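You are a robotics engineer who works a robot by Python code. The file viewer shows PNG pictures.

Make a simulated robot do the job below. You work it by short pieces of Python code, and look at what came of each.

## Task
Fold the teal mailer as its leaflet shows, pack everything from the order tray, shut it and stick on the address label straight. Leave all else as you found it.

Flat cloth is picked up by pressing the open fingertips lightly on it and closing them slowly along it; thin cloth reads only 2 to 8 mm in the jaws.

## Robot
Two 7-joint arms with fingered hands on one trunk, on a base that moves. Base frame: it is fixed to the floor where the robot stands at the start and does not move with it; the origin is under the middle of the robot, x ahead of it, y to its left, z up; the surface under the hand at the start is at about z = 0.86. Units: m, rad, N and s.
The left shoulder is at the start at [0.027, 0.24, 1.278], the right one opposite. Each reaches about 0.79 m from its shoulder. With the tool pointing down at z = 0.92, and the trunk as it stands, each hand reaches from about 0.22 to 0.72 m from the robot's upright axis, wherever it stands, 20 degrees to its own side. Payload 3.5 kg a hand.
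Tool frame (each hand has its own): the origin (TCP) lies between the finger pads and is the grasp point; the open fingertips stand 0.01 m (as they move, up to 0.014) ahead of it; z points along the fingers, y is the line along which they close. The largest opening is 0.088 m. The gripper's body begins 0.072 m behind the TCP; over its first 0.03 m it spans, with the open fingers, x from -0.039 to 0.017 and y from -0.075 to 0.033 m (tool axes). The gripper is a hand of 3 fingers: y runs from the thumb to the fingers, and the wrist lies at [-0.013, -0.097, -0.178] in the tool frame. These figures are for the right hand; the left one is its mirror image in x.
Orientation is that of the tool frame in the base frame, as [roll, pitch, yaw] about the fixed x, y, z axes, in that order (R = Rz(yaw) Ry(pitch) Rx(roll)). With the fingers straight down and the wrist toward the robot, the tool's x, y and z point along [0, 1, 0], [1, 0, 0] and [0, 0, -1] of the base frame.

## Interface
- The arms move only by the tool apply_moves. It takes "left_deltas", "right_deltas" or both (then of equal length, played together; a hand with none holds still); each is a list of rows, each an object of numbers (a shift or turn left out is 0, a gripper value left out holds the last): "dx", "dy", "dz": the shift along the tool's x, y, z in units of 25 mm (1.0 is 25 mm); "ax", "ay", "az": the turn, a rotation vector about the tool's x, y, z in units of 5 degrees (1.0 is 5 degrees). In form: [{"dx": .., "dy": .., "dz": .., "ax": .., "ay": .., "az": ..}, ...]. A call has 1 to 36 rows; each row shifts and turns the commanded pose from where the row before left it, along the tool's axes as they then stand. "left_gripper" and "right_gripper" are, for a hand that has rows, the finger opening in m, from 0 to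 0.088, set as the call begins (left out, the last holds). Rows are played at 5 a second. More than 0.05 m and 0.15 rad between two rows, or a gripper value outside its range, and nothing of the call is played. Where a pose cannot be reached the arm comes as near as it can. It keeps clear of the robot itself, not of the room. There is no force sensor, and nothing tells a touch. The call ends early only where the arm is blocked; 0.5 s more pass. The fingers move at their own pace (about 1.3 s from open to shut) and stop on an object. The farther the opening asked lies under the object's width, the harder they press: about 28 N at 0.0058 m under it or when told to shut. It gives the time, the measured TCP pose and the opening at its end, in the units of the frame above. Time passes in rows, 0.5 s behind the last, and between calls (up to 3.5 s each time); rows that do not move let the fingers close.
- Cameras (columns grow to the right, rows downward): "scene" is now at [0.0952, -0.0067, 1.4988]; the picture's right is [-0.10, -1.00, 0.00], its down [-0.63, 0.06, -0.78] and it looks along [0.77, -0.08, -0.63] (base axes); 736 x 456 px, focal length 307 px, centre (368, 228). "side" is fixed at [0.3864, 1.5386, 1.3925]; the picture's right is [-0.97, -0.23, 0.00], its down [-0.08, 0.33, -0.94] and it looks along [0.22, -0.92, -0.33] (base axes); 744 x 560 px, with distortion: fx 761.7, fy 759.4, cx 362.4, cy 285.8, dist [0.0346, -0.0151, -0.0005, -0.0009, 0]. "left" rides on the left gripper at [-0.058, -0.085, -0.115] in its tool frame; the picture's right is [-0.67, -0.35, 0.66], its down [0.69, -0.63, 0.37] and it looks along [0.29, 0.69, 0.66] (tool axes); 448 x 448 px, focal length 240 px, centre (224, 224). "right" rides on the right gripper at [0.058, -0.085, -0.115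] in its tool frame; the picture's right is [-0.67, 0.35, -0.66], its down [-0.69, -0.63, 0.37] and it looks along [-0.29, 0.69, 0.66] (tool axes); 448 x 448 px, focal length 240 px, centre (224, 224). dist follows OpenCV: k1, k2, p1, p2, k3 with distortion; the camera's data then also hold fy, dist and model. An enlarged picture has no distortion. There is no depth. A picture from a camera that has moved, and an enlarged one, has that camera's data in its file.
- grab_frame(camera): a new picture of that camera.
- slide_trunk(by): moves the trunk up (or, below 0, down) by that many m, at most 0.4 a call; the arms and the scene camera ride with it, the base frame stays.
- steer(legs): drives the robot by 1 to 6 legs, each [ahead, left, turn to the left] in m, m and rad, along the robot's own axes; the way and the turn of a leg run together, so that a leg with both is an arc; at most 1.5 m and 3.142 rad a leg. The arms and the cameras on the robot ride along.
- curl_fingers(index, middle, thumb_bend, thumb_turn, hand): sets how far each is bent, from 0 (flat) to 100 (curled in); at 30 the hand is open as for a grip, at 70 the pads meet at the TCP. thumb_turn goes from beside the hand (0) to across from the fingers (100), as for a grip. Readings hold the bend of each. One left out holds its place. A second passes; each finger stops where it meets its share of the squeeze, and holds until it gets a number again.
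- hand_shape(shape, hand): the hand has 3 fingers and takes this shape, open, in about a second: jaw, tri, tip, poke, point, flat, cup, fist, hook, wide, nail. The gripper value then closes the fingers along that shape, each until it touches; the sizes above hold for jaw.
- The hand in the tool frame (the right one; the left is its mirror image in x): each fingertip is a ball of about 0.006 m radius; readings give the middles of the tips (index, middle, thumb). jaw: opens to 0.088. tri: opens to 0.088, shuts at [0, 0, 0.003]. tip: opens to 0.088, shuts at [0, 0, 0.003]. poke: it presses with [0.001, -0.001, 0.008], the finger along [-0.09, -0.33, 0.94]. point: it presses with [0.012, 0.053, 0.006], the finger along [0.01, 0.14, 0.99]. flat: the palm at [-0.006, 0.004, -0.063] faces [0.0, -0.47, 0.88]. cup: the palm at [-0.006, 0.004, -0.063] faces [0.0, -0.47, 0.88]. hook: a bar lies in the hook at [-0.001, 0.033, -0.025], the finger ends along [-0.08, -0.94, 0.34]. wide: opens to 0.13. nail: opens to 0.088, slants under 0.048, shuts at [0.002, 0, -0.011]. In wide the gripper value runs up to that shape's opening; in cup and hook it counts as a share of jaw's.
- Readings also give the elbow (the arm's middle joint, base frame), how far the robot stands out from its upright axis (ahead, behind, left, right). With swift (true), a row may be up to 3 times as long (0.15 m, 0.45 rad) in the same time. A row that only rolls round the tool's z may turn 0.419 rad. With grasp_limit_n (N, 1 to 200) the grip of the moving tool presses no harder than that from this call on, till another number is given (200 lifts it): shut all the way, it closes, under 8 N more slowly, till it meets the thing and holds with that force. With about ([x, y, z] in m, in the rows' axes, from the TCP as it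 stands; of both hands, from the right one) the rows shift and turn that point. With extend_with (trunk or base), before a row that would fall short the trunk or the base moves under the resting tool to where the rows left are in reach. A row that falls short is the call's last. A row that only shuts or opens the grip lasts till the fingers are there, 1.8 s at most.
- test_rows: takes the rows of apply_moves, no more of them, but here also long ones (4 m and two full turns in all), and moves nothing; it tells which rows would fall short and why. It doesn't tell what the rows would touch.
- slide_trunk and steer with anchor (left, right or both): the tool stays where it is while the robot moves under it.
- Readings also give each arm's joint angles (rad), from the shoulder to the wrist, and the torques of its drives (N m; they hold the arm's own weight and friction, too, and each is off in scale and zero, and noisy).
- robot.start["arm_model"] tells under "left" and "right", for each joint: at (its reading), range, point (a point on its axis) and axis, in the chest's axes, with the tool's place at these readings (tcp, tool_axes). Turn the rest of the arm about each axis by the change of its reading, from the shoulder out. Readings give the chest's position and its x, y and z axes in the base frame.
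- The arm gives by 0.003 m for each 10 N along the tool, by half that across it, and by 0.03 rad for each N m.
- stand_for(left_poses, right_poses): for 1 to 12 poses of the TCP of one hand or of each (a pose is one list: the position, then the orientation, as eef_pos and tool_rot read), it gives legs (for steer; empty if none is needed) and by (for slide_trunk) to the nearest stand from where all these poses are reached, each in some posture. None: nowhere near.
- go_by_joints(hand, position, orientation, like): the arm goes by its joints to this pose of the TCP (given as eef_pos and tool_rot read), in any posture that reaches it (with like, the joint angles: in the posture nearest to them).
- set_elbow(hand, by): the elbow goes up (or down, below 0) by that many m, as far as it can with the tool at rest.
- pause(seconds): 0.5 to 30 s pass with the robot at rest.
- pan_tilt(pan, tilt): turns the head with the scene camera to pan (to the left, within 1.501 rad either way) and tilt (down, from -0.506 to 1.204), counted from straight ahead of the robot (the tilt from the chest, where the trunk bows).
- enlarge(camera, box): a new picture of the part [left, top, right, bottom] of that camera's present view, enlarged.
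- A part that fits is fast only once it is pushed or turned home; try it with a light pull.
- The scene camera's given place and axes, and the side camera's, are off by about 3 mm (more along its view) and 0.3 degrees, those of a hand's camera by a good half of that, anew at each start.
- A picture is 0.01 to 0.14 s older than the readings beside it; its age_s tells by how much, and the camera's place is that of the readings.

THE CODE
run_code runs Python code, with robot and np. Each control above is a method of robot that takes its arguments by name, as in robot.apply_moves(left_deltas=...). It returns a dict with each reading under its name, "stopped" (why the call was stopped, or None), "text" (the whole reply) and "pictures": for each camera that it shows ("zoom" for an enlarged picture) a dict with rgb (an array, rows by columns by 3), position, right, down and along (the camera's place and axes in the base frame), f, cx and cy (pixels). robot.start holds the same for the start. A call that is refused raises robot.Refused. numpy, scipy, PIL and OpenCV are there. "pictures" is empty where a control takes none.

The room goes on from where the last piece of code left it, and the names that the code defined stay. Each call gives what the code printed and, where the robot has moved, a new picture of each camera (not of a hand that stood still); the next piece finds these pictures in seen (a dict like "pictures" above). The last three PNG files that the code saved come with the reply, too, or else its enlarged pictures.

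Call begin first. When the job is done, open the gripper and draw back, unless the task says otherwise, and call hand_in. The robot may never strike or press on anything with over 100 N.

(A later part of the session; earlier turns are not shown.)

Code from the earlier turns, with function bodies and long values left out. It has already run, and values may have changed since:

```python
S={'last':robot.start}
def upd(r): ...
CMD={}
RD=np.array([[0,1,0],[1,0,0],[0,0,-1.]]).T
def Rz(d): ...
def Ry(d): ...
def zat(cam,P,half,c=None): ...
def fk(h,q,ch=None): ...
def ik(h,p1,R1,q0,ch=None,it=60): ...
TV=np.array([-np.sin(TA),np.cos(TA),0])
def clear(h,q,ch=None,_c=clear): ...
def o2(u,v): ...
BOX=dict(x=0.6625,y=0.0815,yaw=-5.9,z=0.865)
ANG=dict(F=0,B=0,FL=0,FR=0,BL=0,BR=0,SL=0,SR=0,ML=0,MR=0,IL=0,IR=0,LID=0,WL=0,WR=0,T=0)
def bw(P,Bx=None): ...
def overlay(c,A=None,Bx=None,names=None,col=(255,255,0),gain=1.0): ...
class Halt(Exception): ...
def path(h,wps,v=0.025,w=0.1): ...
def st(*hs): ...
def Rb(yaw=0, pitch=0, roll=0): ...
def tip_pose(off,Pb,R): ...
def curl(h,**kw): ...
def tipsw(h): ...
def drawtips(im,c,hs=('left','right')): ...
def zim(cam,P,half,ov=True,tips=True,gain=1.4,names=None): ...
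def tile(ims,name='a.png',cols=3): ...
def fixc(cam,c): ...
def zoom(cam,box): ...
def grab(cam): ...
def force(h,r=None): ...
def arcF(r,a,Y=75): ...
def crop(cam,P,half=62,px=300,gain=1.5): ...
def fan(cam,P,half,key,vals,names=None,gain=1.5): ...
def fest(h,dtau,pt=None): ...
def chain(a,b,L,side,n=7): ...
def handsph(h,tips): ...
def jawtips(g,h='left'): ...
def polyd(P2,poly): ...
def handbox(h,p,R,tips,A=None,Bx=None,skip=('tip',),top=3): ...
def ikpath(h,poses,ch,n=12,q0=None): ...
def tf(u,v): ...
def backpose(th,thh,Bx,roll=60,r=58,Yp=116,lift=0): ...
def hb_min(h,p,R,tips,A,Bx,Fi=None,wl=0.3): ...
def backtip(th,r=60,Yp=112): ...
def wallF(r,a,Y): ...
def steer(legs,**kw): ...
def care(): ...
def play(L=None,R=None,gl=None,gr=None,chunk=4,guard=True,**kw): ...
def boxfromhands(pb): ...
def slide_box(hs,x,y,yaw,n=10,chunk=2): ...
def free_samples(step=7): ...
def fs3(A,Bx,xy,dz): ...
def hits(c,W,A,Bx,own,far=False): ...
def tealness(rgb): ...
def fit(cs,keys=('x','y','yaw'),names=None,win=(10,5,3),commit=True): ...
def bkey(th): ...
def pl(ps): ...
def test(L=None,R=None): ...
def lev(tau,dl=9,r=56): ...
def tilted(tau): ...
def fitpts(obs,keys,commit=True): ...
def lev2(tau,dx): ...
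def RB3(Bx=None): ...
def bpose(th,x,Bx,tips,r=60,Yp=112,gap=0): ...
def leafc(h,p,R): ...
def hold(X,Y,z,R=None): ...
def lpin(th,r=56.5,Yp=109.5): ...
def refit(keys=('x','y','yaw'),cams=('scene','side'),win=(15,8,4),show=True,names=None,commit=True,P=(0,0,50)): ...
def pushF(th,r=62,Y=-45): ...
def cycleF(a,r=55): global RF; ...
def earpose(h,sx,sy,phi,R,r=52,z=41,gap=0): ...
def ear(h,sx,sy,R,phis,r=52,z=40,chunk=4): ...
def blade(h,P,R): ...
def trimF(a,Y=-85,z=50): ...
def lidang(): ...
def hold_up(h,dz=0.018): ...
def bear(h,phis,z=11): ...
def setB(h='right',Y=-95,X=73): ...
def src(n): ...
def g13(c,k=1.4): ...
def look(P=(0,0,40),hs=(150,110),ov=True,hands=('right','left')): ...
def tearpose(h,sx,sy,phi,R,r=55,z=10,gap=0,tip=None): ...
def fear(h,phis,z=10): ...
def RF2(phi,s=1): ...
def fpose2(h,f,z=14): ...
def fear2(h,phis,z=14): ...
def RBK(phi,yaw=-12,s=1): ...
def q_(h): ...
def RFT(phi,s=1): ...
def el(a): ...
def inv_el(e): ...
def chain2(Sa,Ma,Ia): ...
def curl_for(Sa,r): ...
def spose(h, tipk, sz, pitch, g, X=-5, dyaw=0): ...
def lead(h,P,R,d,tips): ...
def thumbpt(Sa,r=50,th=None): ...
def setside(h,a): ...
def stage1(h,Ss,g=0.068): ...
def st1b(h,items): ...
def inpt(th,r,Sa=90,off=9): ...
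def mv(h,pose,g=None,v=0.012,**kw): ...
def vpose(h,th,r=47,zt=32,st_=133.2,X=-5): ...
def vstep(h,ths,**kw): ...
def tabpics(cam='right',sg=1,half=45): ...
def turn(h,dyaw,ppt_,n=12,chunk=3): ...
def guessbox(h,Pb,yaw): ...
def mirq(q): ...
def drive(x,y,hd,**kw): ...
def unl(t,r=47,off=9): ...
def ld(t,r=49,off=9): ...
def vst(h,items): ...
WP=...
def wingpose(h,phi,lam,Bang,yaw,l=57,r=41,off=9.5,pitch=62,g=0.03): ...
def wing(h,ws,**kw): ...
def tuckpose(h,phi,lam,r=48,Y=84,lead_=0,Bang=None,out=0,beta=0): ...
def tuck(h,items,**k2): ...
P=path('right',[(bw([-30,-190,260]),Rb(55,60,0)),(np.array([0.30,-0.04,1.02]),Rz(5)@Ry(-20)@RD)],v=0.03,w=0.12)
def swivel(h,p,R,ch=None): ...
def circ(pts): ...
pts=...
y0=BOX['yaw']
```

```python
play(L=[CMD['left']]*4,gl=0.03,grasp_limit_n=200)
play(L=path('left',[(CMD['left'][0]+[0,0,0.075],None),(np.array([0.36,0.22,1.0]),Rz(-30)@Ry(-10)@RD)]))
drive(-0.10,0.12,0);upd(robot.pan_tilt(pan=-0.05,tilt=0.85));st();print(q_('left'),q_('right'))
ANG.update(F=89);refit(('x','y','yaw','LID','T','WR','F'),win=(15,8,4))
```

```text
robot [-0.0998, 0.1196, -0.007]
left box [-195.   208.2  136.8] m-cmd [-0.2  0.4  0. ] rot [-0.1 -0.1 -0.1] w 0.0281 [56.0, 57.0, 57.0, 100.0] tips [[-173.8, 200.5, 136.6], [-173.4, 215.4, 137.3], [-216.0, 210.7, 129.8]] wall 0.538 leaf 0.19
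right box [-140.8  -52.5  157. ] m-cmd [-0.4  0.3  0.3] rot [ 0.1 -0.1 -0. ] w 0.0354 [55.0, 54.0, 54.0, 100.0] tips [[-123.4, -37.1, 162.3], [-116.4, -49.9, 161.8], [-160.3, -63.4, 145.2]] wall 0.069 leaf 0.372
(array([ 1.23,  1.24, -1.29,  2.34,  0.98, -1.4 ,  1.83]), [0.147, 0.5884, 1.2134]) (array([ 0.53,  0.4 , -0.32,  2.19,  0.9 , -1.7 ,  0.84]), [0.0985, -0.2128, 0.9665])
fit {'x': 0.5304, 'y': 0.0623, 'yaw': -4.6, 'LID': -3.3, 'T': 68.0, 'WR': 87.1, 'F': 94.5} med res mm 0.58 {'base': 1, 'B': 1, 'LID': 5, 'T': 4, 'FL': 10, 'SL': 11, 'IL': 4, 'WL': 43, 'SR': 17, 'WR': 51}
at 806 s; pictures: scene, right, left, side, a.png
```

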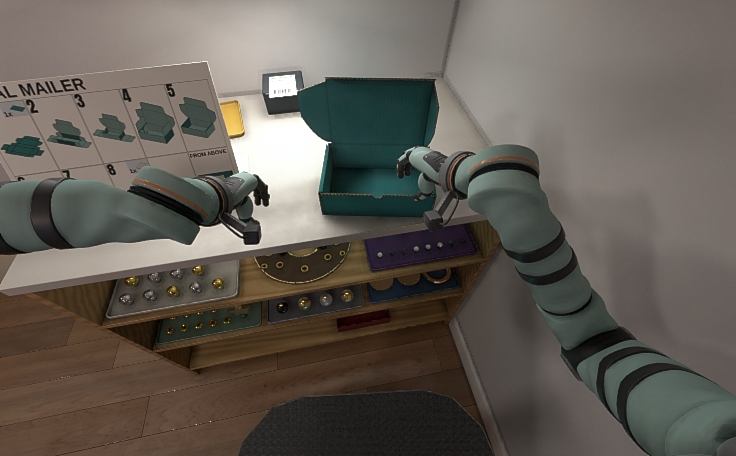

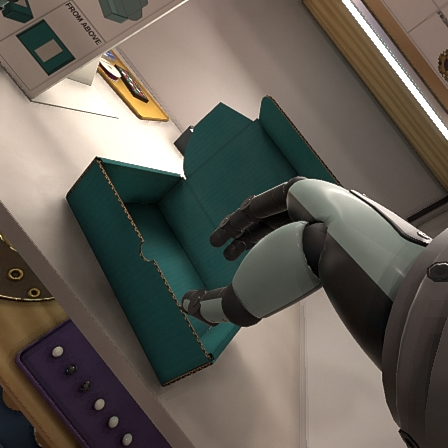

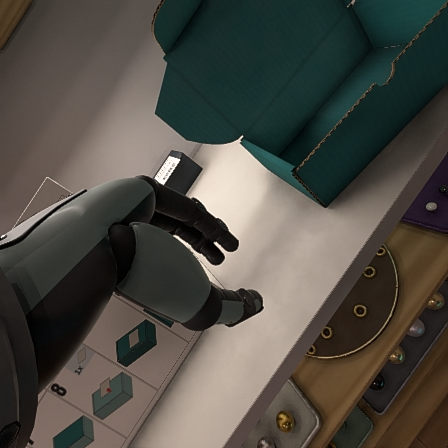

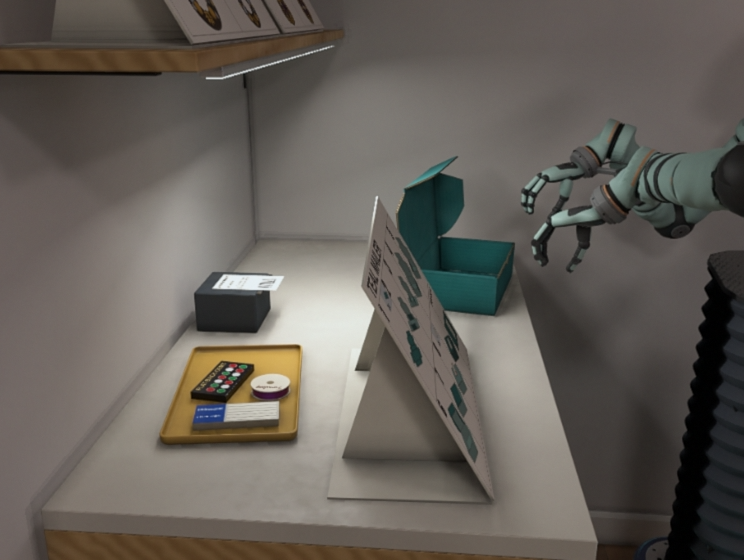

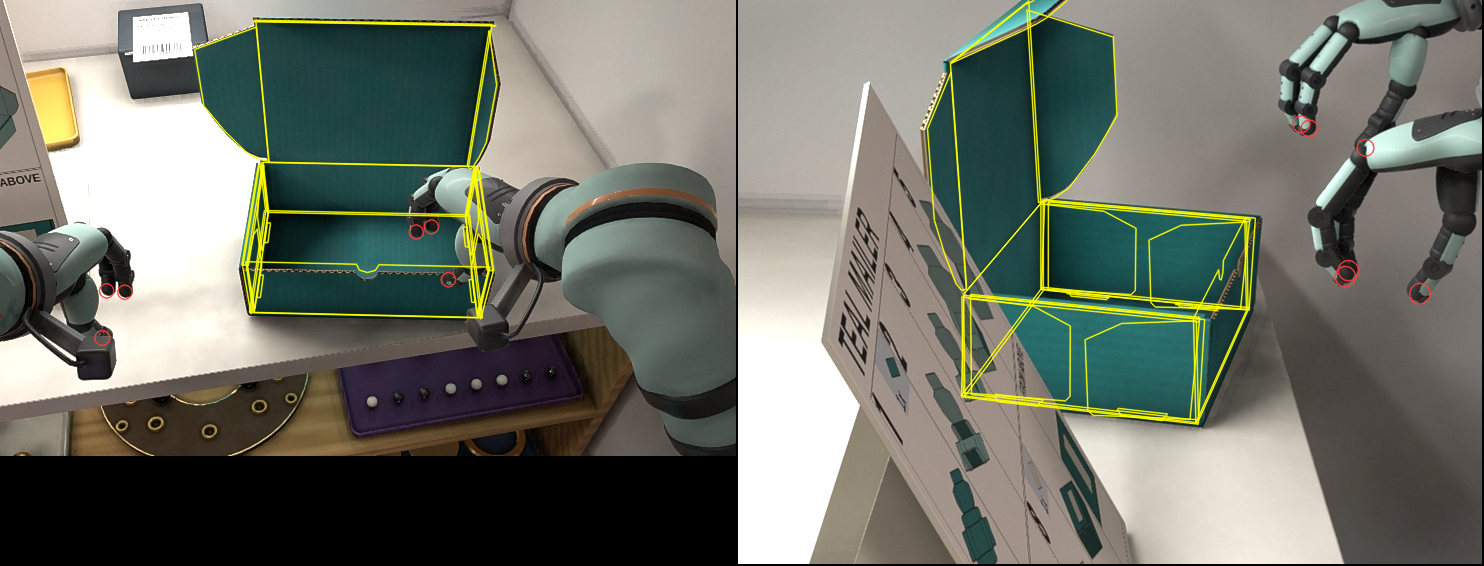

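```python
ANG.update(F=90);OUT=['base','F','B','LID','T','WL','WR','SL','SR']
refit(('x','y','yaw','LID'),names=OUT,show=False)
for k in range(2): upd(robot.set_elbow(hand='left',by=-0.08))
def presspose(h,Pb,pitch=20,yaw=0,g=0.004):
    R=Rb(yaw,pitch,0);return bw(Pb)-R@np.array([0,0,0.003]),R
play(R=path('right',[presspose('right',[-35,-117,115],yaw=0)]),gr=0.0,L=path('left',[presspose('left',[-35,117,115],yaw=0)]),gl=0.0)
upd(robot.pause(seconds=0.5));st()
def tabs():
    return [g13(zat(c,bw([X,sg*114,2]),30),1.9) for c,sg in (('left',-1),('right',1)) for X in (42,)]
a=tabs()
play(R=path('right',[presspose('right',[-35,-117,78],yaw=0)],v=0.008),L=path('left',[presspose('left',[-35,117,78],yaw=0)],v=0.008));st()
play(R=path('right',[presspose('right',[-35,-117,115],yaw=0)],v=0.02),L=path('left',[presspose('left',[-35,117,115],yaw=0)],v=0.02))
tile(a+tabs(),cols=2)
```

```text
fit {'x': 0.5306, 'y': 0.0622, 'yaw': -4.6, 'LID': -3.2} med res mm 0.48 {'base': 1, 'B': 1, 'LID': 5, 'T': 4, 'SL': 10, 'WL': 43, 'SR': 17, 'WR': 51}
left box [-37.4 117.5 118. ] m-cmd [-1.3  0.6  0.2] rot [-0.2 -0.1 -0.1] w 0.0001 [73.0, 71.0, 73.0, 100.0] tips [[-39.9, 112.4, 115.7], [-34.5, 126.3, 116.0], [-34.9, 119.9, 118.6]] wall 0.41 leaf 0.19
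right box [ -38.8 -118.   119.4] m-cmd [-2.9 -0.8  1.6] rot [-0.1  0.1  0.1] w 0.0 [74.0, 75.0, 72.0, 100.0] tips [[-42.1, -113.1, 119.6], [-45.6, -126.9, 118.8], [-26.0, -117.6, 129.8]] wall 0.097 leaf 0.39
left box [-37.  118.5  82.3] m-cmd [-0.8  1.6  1.5] rot [-0.2 -0.2 -0.1] w 0.0001 [73.0, 71.0, 73.0, 100.0] tips [[-39.4, 113.4, 80.0], [-32.2, 128.2, 80.3], [-34.5, 120.9, 82.9]] wall 0.41 leaf 0.181
right box [ -35.9 -118.5   82.2] m-cmd [ 0.  -1.5  1.4] rot [-0.1  0.1  0.1] w 0.0 [74.0, 75.0, 72.0, 100.0] tips [[-39.1, -113.6, 82.4], [-42.6, -127.4, 81.6], [-23.0, -118.1, 92.6]] wall 0.094 leaf 0.378
at 816 s; pictures: scene, right, left, side, a.png
```

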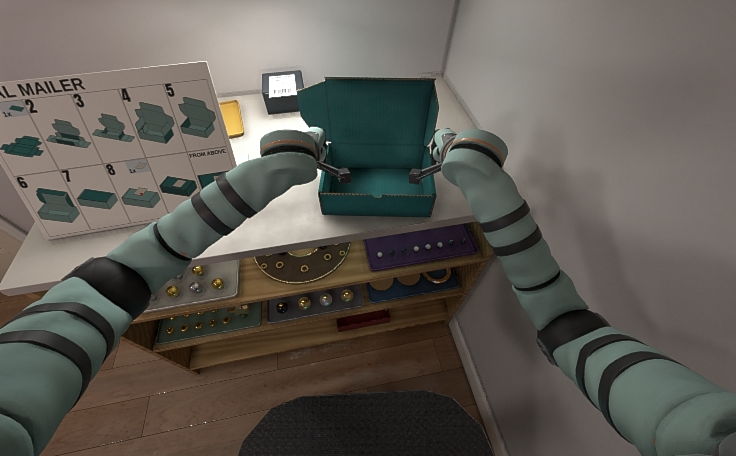

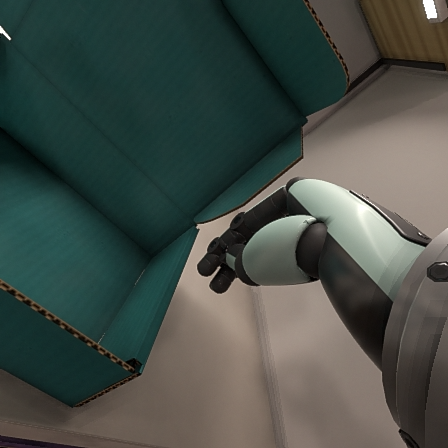

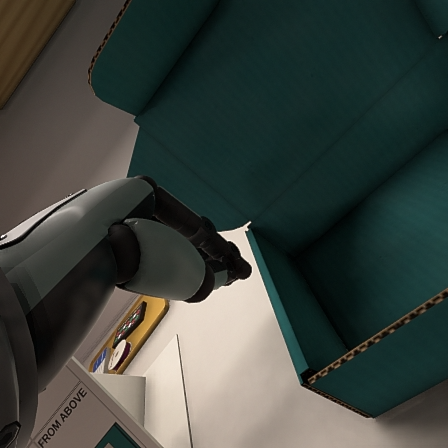

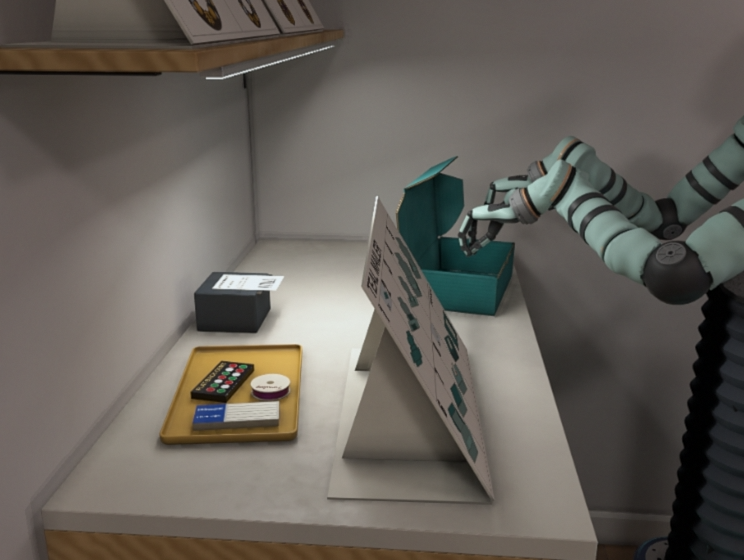

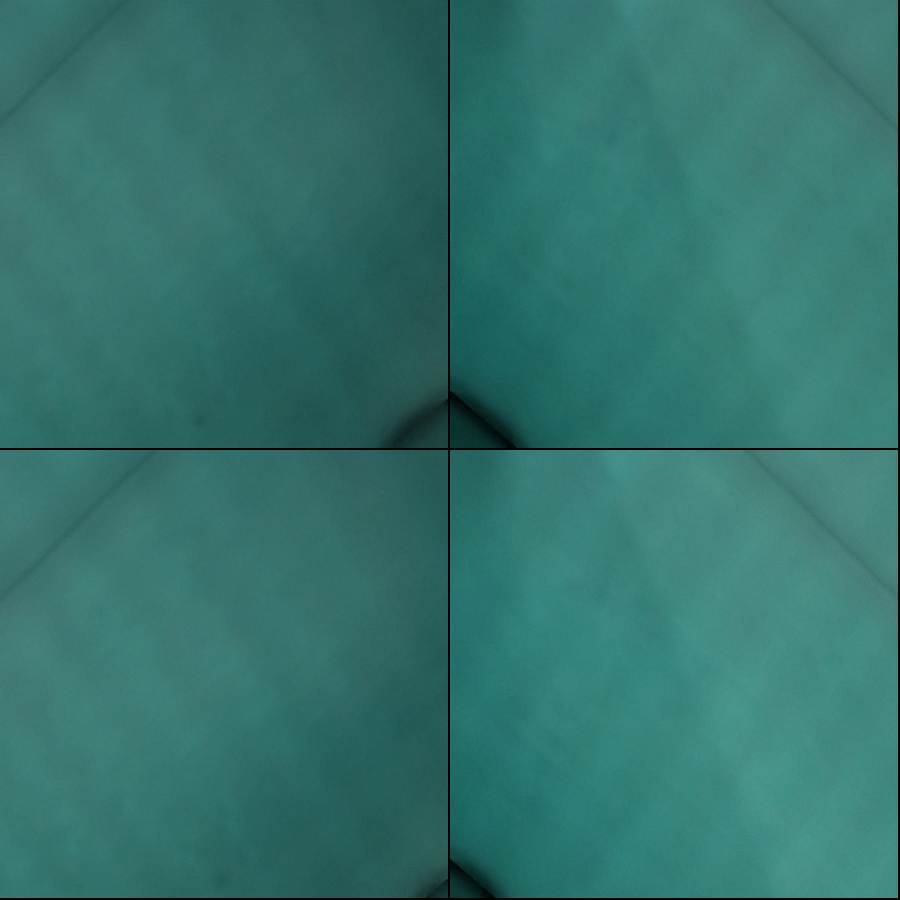

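```python
play(R=path('right',[presspose('right',[-30,-70,115],pitch=5,yaw=-15)]),gr=0.03,L=path('left',[presspose('left',[-30,70,115],pitch=5,yaw=15)]),gl=0.03)
def tabs2(): return [g13(zat(c,bw([X,sg*114,2]),26),2.2) for c,sg in (('left',1),('right',-1)) for X in (42,-42)]
tile(tabs2(),cols=2);st()
```

```text
left box [-29.7  75.5 122.5] m-cmd [1.  5.5 4.5] rot [-7.  -0.3 -5.8] w 0.029 [57.0, 57.0, 56.0, 100.0] tips [[-8.6, 73.8, 121.9], [-10.0, 88.1, 120.1], [-51.0, 70.8, 116.7]] wall 0.358 leaf 0.221
right box [-31.2 -75.8 122.2] m-cmd [-1.4 -5.7  4.2] rot [ 7.  -1.1  5.5] w 0.0114 [75.0, 76.0, 80.0, 100.0] tips [[-31.2, -70.8, 125.5], [-36.5, -84.9, 128.0], [-23.3, -79.3, 129.7]] wall 0.13 leaf 0.35
at 818 s; pictures: scene, right, left, side, a.png
```

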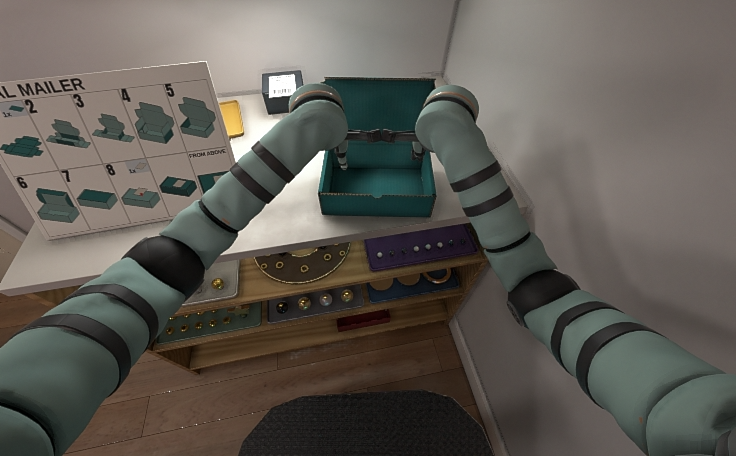

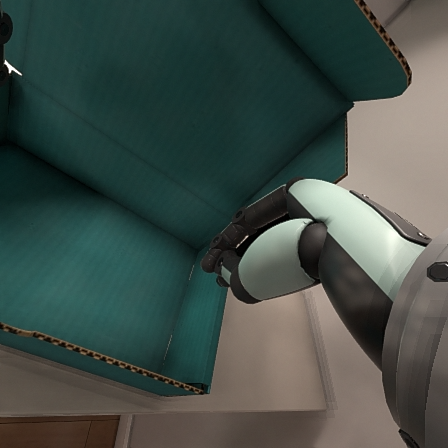

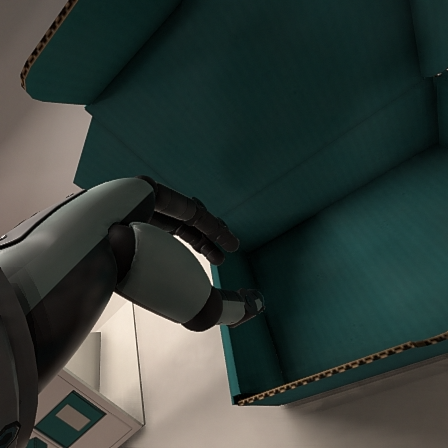

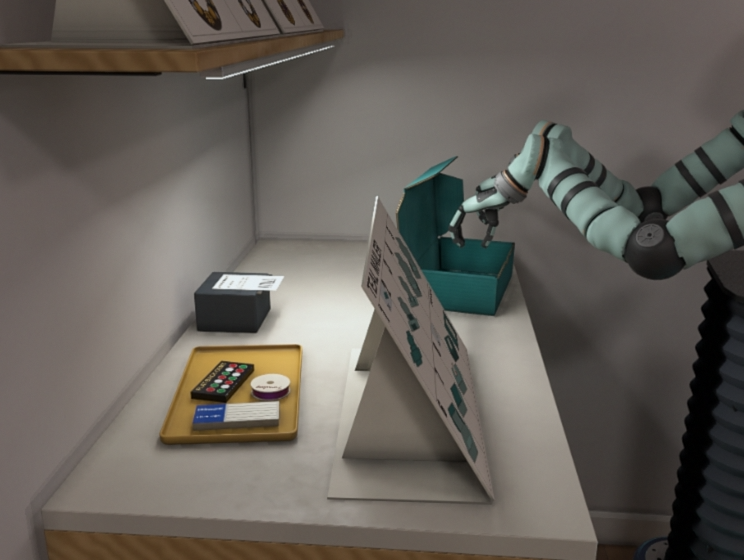

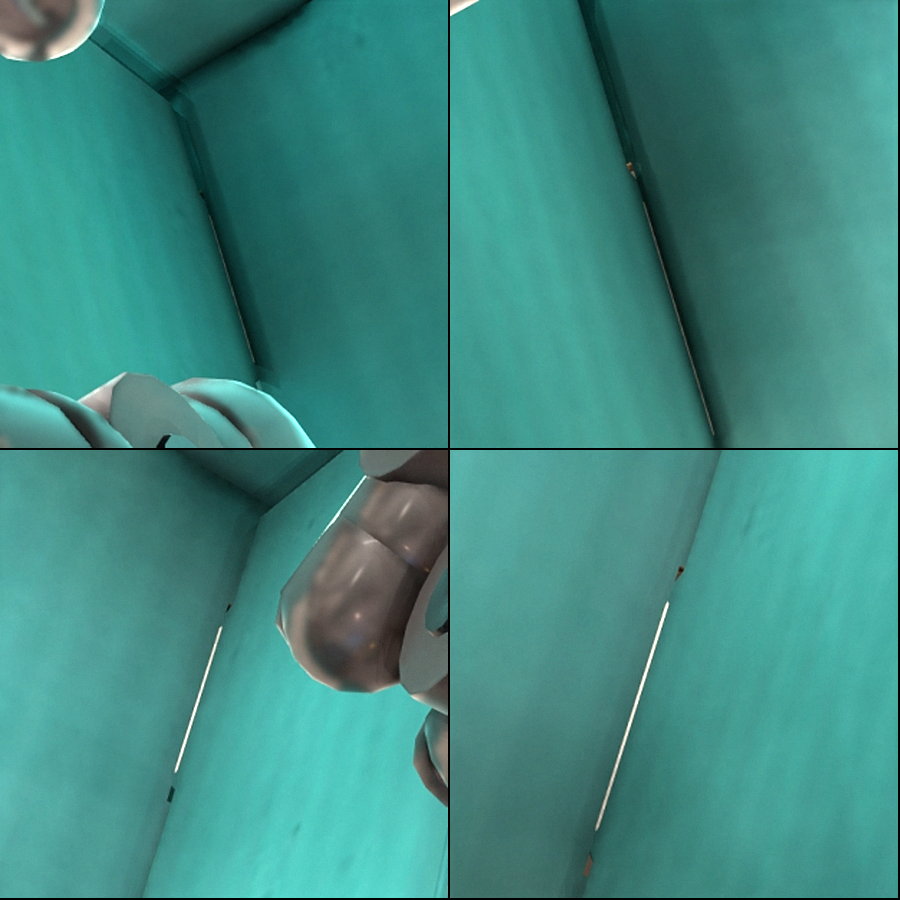

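```python
play(R=path('right',[presspose('right',[-60,-135,130],pitch=10,yaw=5)],v=0.03,w=0.15),L=path('left',[presspose('left',[-60,135,130],pitch=10,yaw=-5)],v=0.03,w=0.15));st()
upd(robot.hand_shape(shape='jaw',hand='right'));upd(robot.pause(seconds=0.5));st('right')
```

```text
left box [-59.2 135.6 134.1] m-cmd [1.4 0.4 1.1] rot [-0.1 -0.3 -0.2] w 0.0293 [57.0, 57.0, 56.0, 100.0] tips [[-39.2, 128.7, 135.0], [-37.0, 143.0, 135.1], [-80.2, 136.9, 126.0]] wall 0.436 leaf 0.183
right box [ -61.6 -136.3  133.8] m-cmd [-1.2 -1.2  0.8] rot [ 0.1 -0.2 -0.2] w 0.0118 [75.0, 76.0, 80.0, 100.0] tips [[-63.2, -131.1, 136.3], [-65.3, -145.8, 140.3], [-54.0, -136.9, 142.4]] wall 0.055 leaf 0.431
right box [ -61.2 -136.   133.6] m-cmd [-0.8 -0.9  0.6] rot [ 0.1 -0.1 -0.3] w 0.0832 [30.0, 30.0, 34.0, 97.0] tips [[-12.7, -126.9, 140.8], [-10.6, -140.4, 139.1], [-109.9, -140.0, 123.2]] wall 0.057 leaf 0.43
at 823 s; pictures: scene, right, left, side
```

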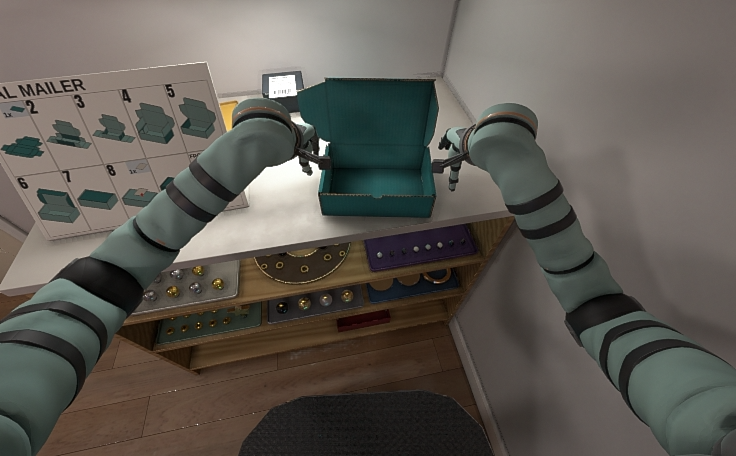

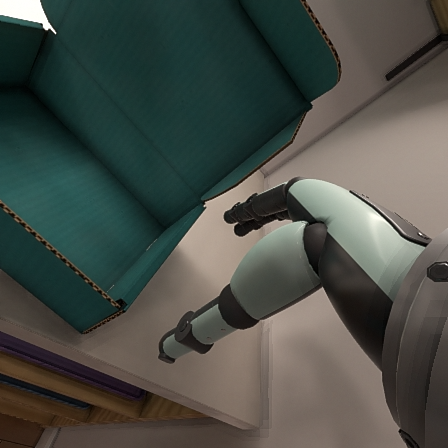

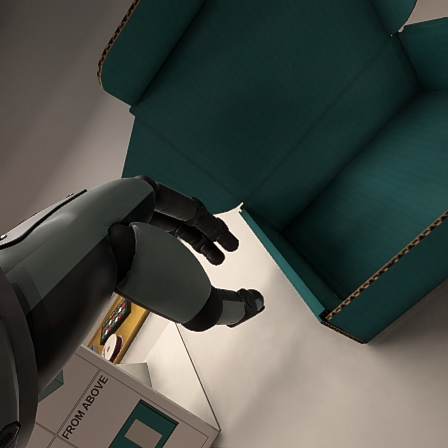

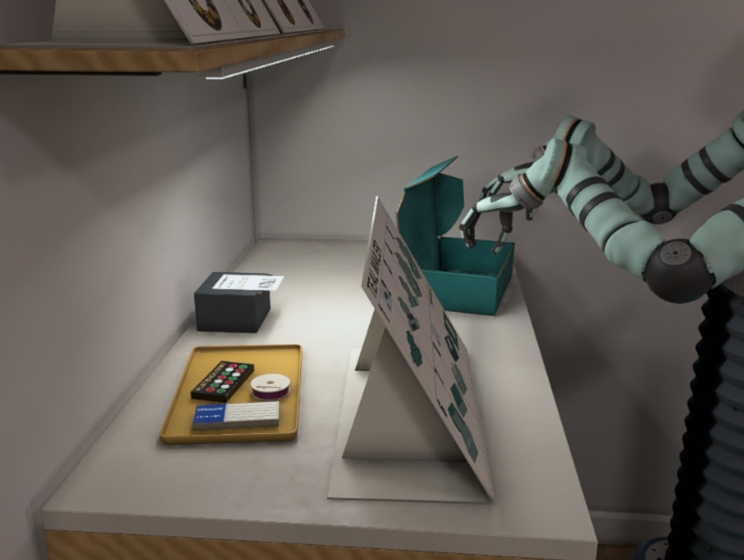

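```python
def hs_(h,p,R):
    C,r,nm=handsph(h,S['last'][h+'_fingertips']);r=r.copy()
    for i,n in enumerate(nm):
        if n=='cam': r[i]+=0.008
    return p+C@R.T,r
def handgap(pl,pr):
    a,ra=hs_('left',*pl);b,rb=hs_('right',*pr)
    return (np.linalg.norm(a[:,None]-b[None],axis=2)-ra[:,None]-rb[None]).min()
if '_play0' not in globals(): _play0=play
def play(L=None,R=None,hg=0.012,**kw):
    n=max(len(L or []),len(R or []))
    g0=handgap(CMD['left'],CMD['right'])
    for i in range(n):
        g=handgap(L[min(i,len(L)-1)] if L else CMD['left'],R[min(i,len(R)-1)] if R else CMD['right'])
        if g<hg and g<g0: raise Halt('hands too near %.3f at row %d'%(g,i))
    return _play0(L=L,R=R,**kw)
print(handgap(presspose('left',[-30,70,115],pitch=5,yaw=15),presspose('right',[-30,-70,115],pitch=5,yaw=-15)))
play(L=path('left',[(np.array([0.33,0.31,1.0]),Rz(-30)@Ry(-10)@RD)]))
refit(('x','y','yaw','LID'),names=OUT,show=False)
play(R=path('right',[(bw([-82,-14,108]),Rb(0,0,0))]),gr=0.035);upd(robot.pause(seconds=0.5))
play(R=path('right',[(bw([-82,-14,34]),Rb(0,0,0))],v=0.015))
play(R=[CMD['right']]*5,gr=0.0,chunk=5,grasp_limit_n=25);st('right')
turn('right',30,[0.455,0.0],n=9);guessbox('right',[-82,-14,0],-4.6+30-6)
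refit(('x','y','yaw'),win=(30,15,8,4),show=False,names=OUT);y0=BOX['yaw']
turn('right',43-y0,[0.46,-0.025],n=8);guessbox('right',[-82,-14,0],43)
refit(('x','y','yaw','LID'),win=(30,15,8,4),names=OUT);st('right')
```

```text
-0.03728670285549157
fit {'x': 0.5306, 'y': 0.0623, 'yaw': -4.7, 'LID': -3.2} med res mm 0.54 {'base': 2, 'B': 1, 'LID': 5, 'T': 4, 'SL': 10, 'WL': 43, 'SR': 21, 'WR': 51}
right box [-81.5 -15.3  34.5] m-cmd [ 0.4 -1.3  0.5] rot [0.1 0.  0.1] w 0.0015 [71.0, 71.0, 68.0, 100.0] tips [[-79.0, -10.6, 31.9], [-77.4, -20.5, 32.1], [-88.2, -15.2, 33.4]] wall 0.125 leaf 0.29
elbow 0.044 -> 0.072
fit {'x': 0.5286, 'y': 0.0399, 'yaw': 18.9} med res mm 0.94 {'base': 1, 'F': 6, 'B': 1, 'LID': 2, 'T': 14, 'SL': 15, 'WL': 35, 'SR': 12, 'WR': 35}
elbow 0.046 -> 0.089
fit {'x': 0.5122, 'y': 0.0345, 'yaw': 38.5, 'LID': -6.3} med res mm 0.96 {'base': 2, 'F': 20, 'B': 1, 'LID': 3, 'T': 19, 'SL': 21, 'WL': 42, 'SR': 8, 'WR': 25}
right box [-78.1 -13.6  34.4] m-cmd [-0.5  0.2  0.4] rot [ 0.1  0.1 -0.2] w 0.0009 [71.0, 71.0, 68.0, 100.0] tips [[-75.7, -7.3, 31.2], [-75.9, -19.4, 32.4], [-84.3, -12.5, 32.2]] wall 0.089 leaf 0.353
at 840 s; pictures: scene, right, left, side, a.png
```

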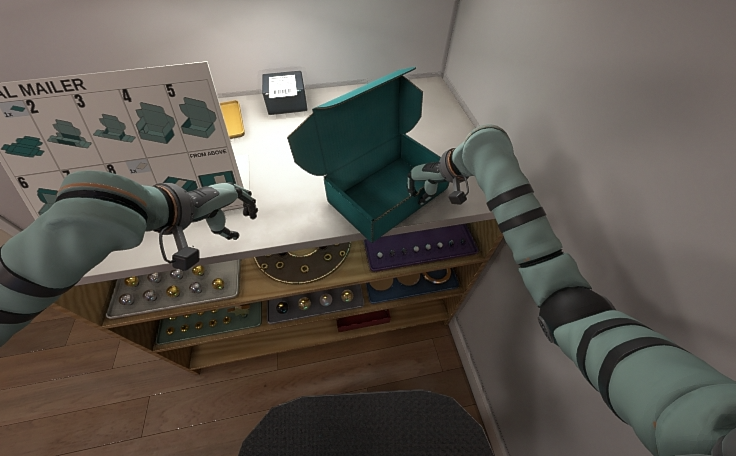

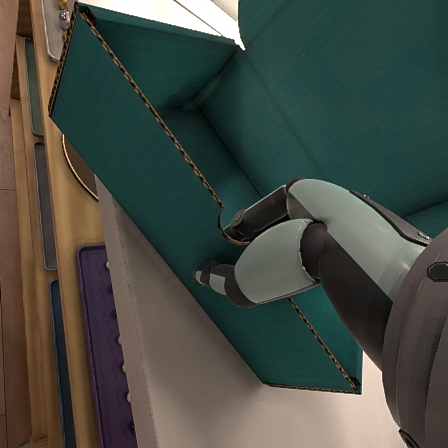

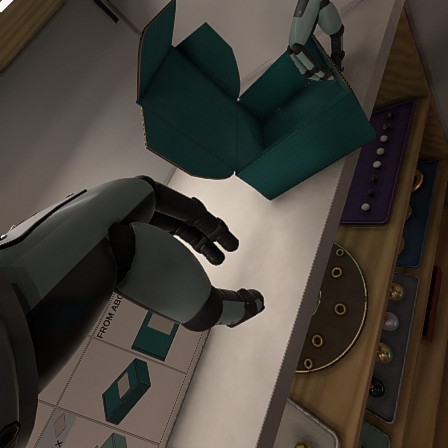

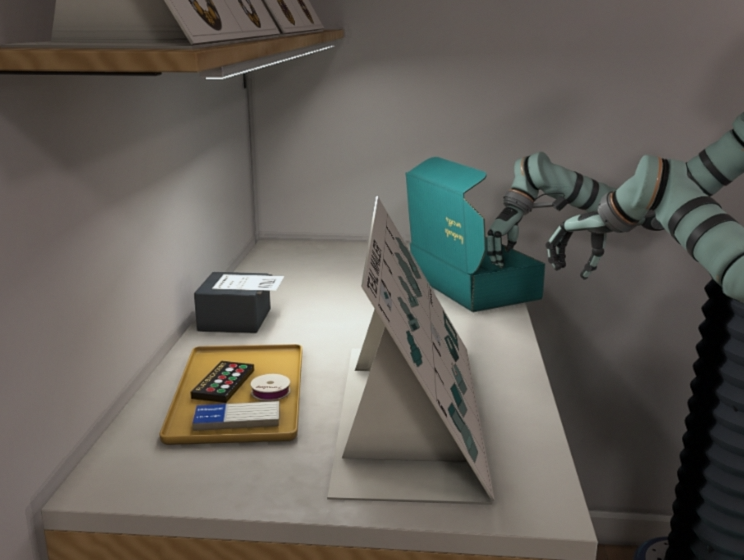

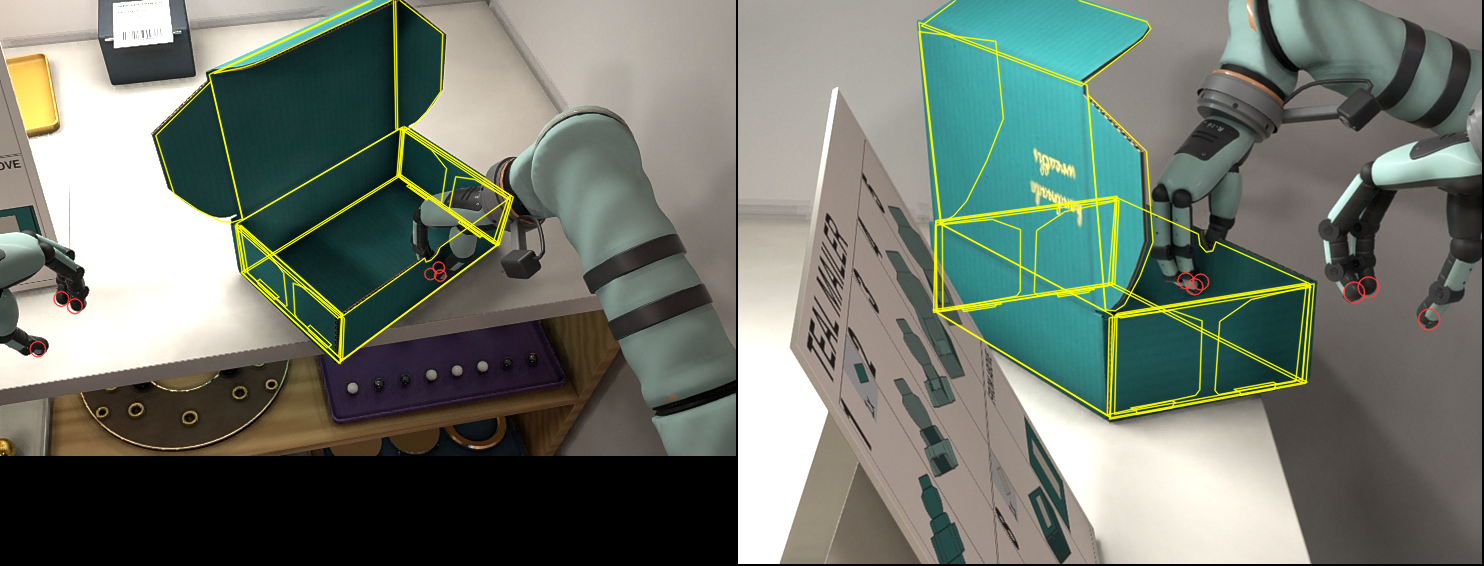

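```python
play(R=[CMD['right']]*4,gr=0.03,grasp_limit_n=200)
play(R=path('right',[(CMD['right'][0]+[0,0,0.075],None)]))
upd(robot.hand_shape(shape='wide',hand='right'))
refit(('x','y','yaw','LID','T','WL','WR'),names=OUT,show=False)
RHD=Rb(12,-0.5,0)
play(R=path('right',[(bw([-12,-28,100]),RHD)]),gr=0.10);upd(robot.pause(seconds=0.5))
play(R=path('right',[(bw([-3,-25,60]),RHD),(bw([-3,-25,15]),RHD)],v=0.02))
play(R=path('right',[(bw([-3,-25,-3]),RHD)],v=0.006));st('right')
refit(('x','y','yaw','LID'),names=OUT)
WPL=[(f,l-3*(f<5),b,y-(6 if y>90 else 0)) for f,l,b,y in WP]
pose,_=wingpose('left',-14,ANG['LID'],88,94)
P=path('left',[(bw([60,260,125]),Rb(-85,45,0)),(bw([112,225,108]),pose[1]),pose],v=0.03,w=0.12)
test(L=P+[wingpose('left',*w)[0] for w in WPL[1:]])
q=S['last']['left_joint angles']
for p,R in P[-6::2]+[wingpose('left',*w)[0] for w in WPL[1::3]]:
    q,e=ik('left',p,R,q);print(q.round(2),round(e*1000),clear('left',q))
```

```text
fit {'x': 0.5119, 'y': 0.0336, 'yaw': 38.8, 'LID': -5.0, 'T': 69.2, 'WL': -2.7, 'WR': 88.0} med res mm 0.37 {'base': 2, 'F': 27, 'LID': 4, 'T': 23, 'SL': 21, 'WL': 42, 'SR': 8, 'WR': 26}
right box [ -3.5 -24.4   3.9] m-cmd [-0.8  0.1  6.9] rot [ 0.7 -0.9 -0.2] w 0.1 [27.0, 26.0, 11.0, 98.0] tips [[50.1, -8.4, 5.3], [53.8, -23.0, 4.9], [-59.1, -36.0, 5.3]] wall 0.128 leaf 0.316
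fit {'x': 0.512, 'y': 0.0338, 'yaw': 38.8, 'LID': -4.9} med res mm 0.47 {'base': 2, 'F': 27, 'B': 1, 'LID': 4, 'T': 23, 'SL': 21, 'WL': 40, 'SR': 12, 'WR': 26}
every row is in reach
[ 0.32  0.77 -0.34  1.78  2.06 -0.46 -0.99] 0 {'wall': 0.552, 'leaf': 0.142, 'shelf': 0.439, 'back': 0.566, 'tab': 0.114}
[ 0.41  0.48 -0.13  1.39  2.46 -0.94 -1.34] 0 {'wall': 0.556, 'leaf': 0.094, 'shelf': 0.42, 'back': 0.529, 'tab': 0.052}
[ 0.51  0.41 -0.16  1.28  2.43 -0.91 -1.38] 0 {'wall': 0.519, 'leaf': 0.079, 'shelf': 0.404, 'back': 0.507, 'tab': 0.052}
[ 0.53  0.39 -0.19  1.28  2.39 -0.87 -1.38] 0 {'wall': 0.5, 'leaf': 0.08, 'shelf': 0.404, 'back': 0.508, 'tab': 0.053}
[ 0.4   0.38 -0.25  1.51  2.25 -0.68 -1.36] 0 {'wall': 0.476, 'leaf': 0.122, 'shelf': 0.435, 'back': 0.55, 'tab': 0.054}
[ 0.39  0.33 -0.32  1.57  2.11 -0.5  -1.37] 0 {'wall': 0.446, 'leaf': 0.144, 'shelf': 0.442, 'back': 0.558, 'tab': 0.059}
[ 0.52  0.46 -0.65  1.62  1.85  0.22 -1.34] 0 {'wall': 0.428, 'leaf': 0.172, 'shelf': 0.417, 'back': 0.532, 'tab': 0.077}
at 849 s; pictures: scene, right, side, a.png
```

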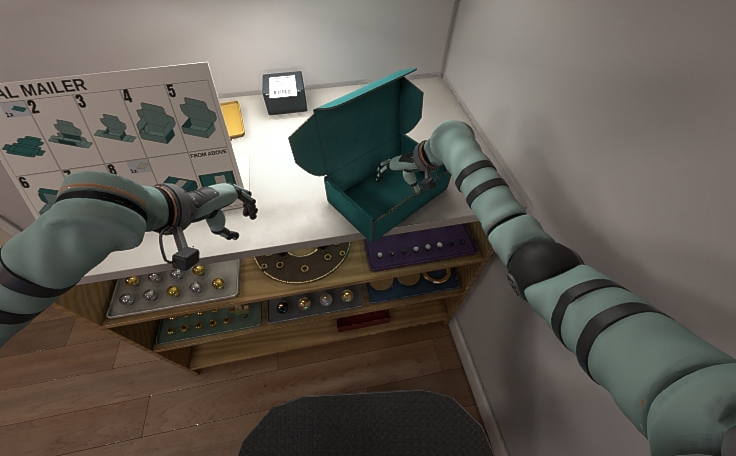

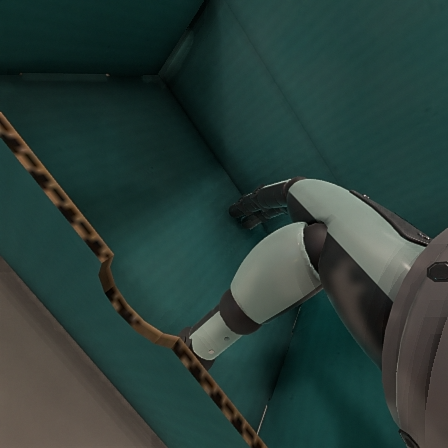

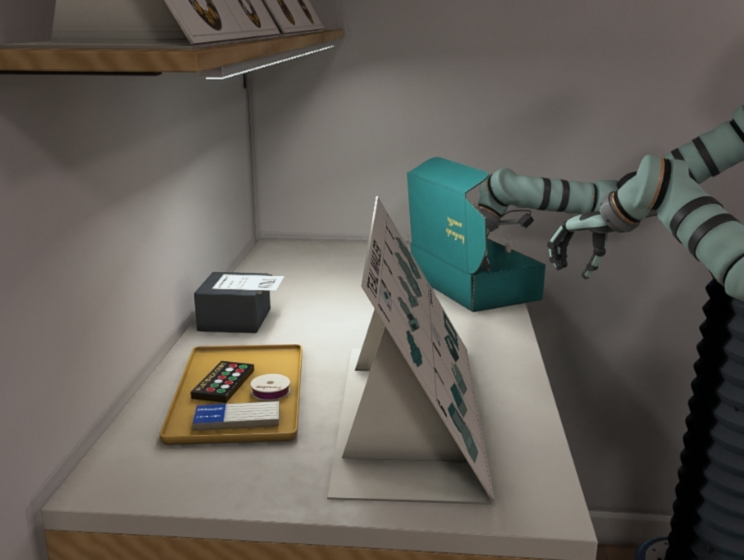

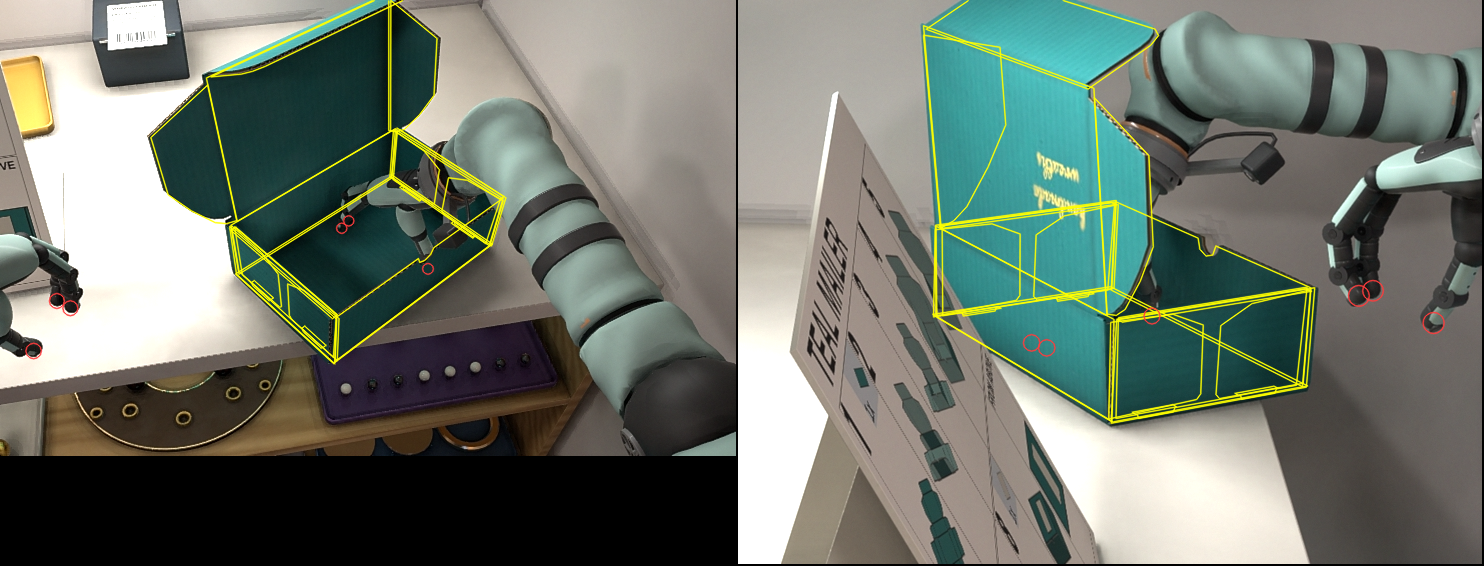

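```python
play(L=P,gl=0.03,chunk=3);st('left');print(q_('left'))
wing('left',WPL[1:6]);st();i1=zim('side',bw([50,110,130]),90)
wing('left',WPL[6:11]);st()
ANG.update(LID=-2);refit(('LID','WL'),win=(12,6,3),show=False,P=(50,80,130),names=OUT)
tile([i1,zim('side',bw([50,110,130]),90),zim('scene',bw([50,80,130]),110),overlay(grab('left'),gain=1.5)],cols=2)
```

```text
left box [114.9 162.3 107.8] m-cmd [1.3 2.9 0.6] rot [ 0.1 -0.1  0. ] w 0.0294 [57.0, 57.0, 56.0, 100.0] tips [[109.1, 150.6, 124.5], [123.4, 149.1, 125.3], [114.9, 169.0, 86.2]] wall 0.503 leaf 0.073
(array([ 0.55,  0.36, -0.14,  1.24,  2.36, -0.92, -1.36]), [0.1102, 0.4413, 0.9705])
left box [ 44.  162.1 105.8] m-cmd [0.6 0.3 1.3] rot [-0.2 -0.1 -0. ] w 0.0304 [56.0, 57.0, 56.0, 100.0] tips [[39.4, 148.9, 122.7], [53.6, 149.7, 123.3], [43.4, 168.7, 84.2]] wall 0.465 leaf 0.138
right box [ -2.2 -23.3   5.1] m-cmd [-0.4  2.   8.1] rot [ 0.7 -1.  -0.1] w 0.099 [29.0, 29.0, 38.0, 98.0] tips [[49.6, -7.2, 5.2], [51.4, -21.7, 5.1], [-55.2, -35.1, 5.2]] wall 0.128 leaf 0.315
left box [ 45.3 116.5 118. ] m-cmd [-1.   0.2  1.8] rot [-0.4 -0.4 -0. ] w 0.0305 [55.0, 57.0, 56.0, 100.0] tips [[44.5, 102.6, 136.5], [57.8, 108.4, 134.7], [42.7, 122.5, 96.4]] wall 0.428 leaf 0.177
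right box [ -1.7 -23.7   4.4] m-cmd [0.3 2.  7.4] rot [ 0.7 -0.9 -0.2] w 0.099 [28.0, 27.0, 20.0, 97.0] tips [[50.7, -8.1, 5.0], [53.6, -22.5, 4.8], [-53.3, -34.5, 5.0]] wall 0.129 leaf 0.315
fit {'LID': -0.1, 'WL': 116.6} med res mm 1.21 {'base': 2, 'F': 15, 'B': 1, 'LID': 4, 'T': 55, 'SL': 12, 'WL': 8, 'SR': 12, 'WR': 25}
at 864 s; pictures: scene, left, side, a.png
```

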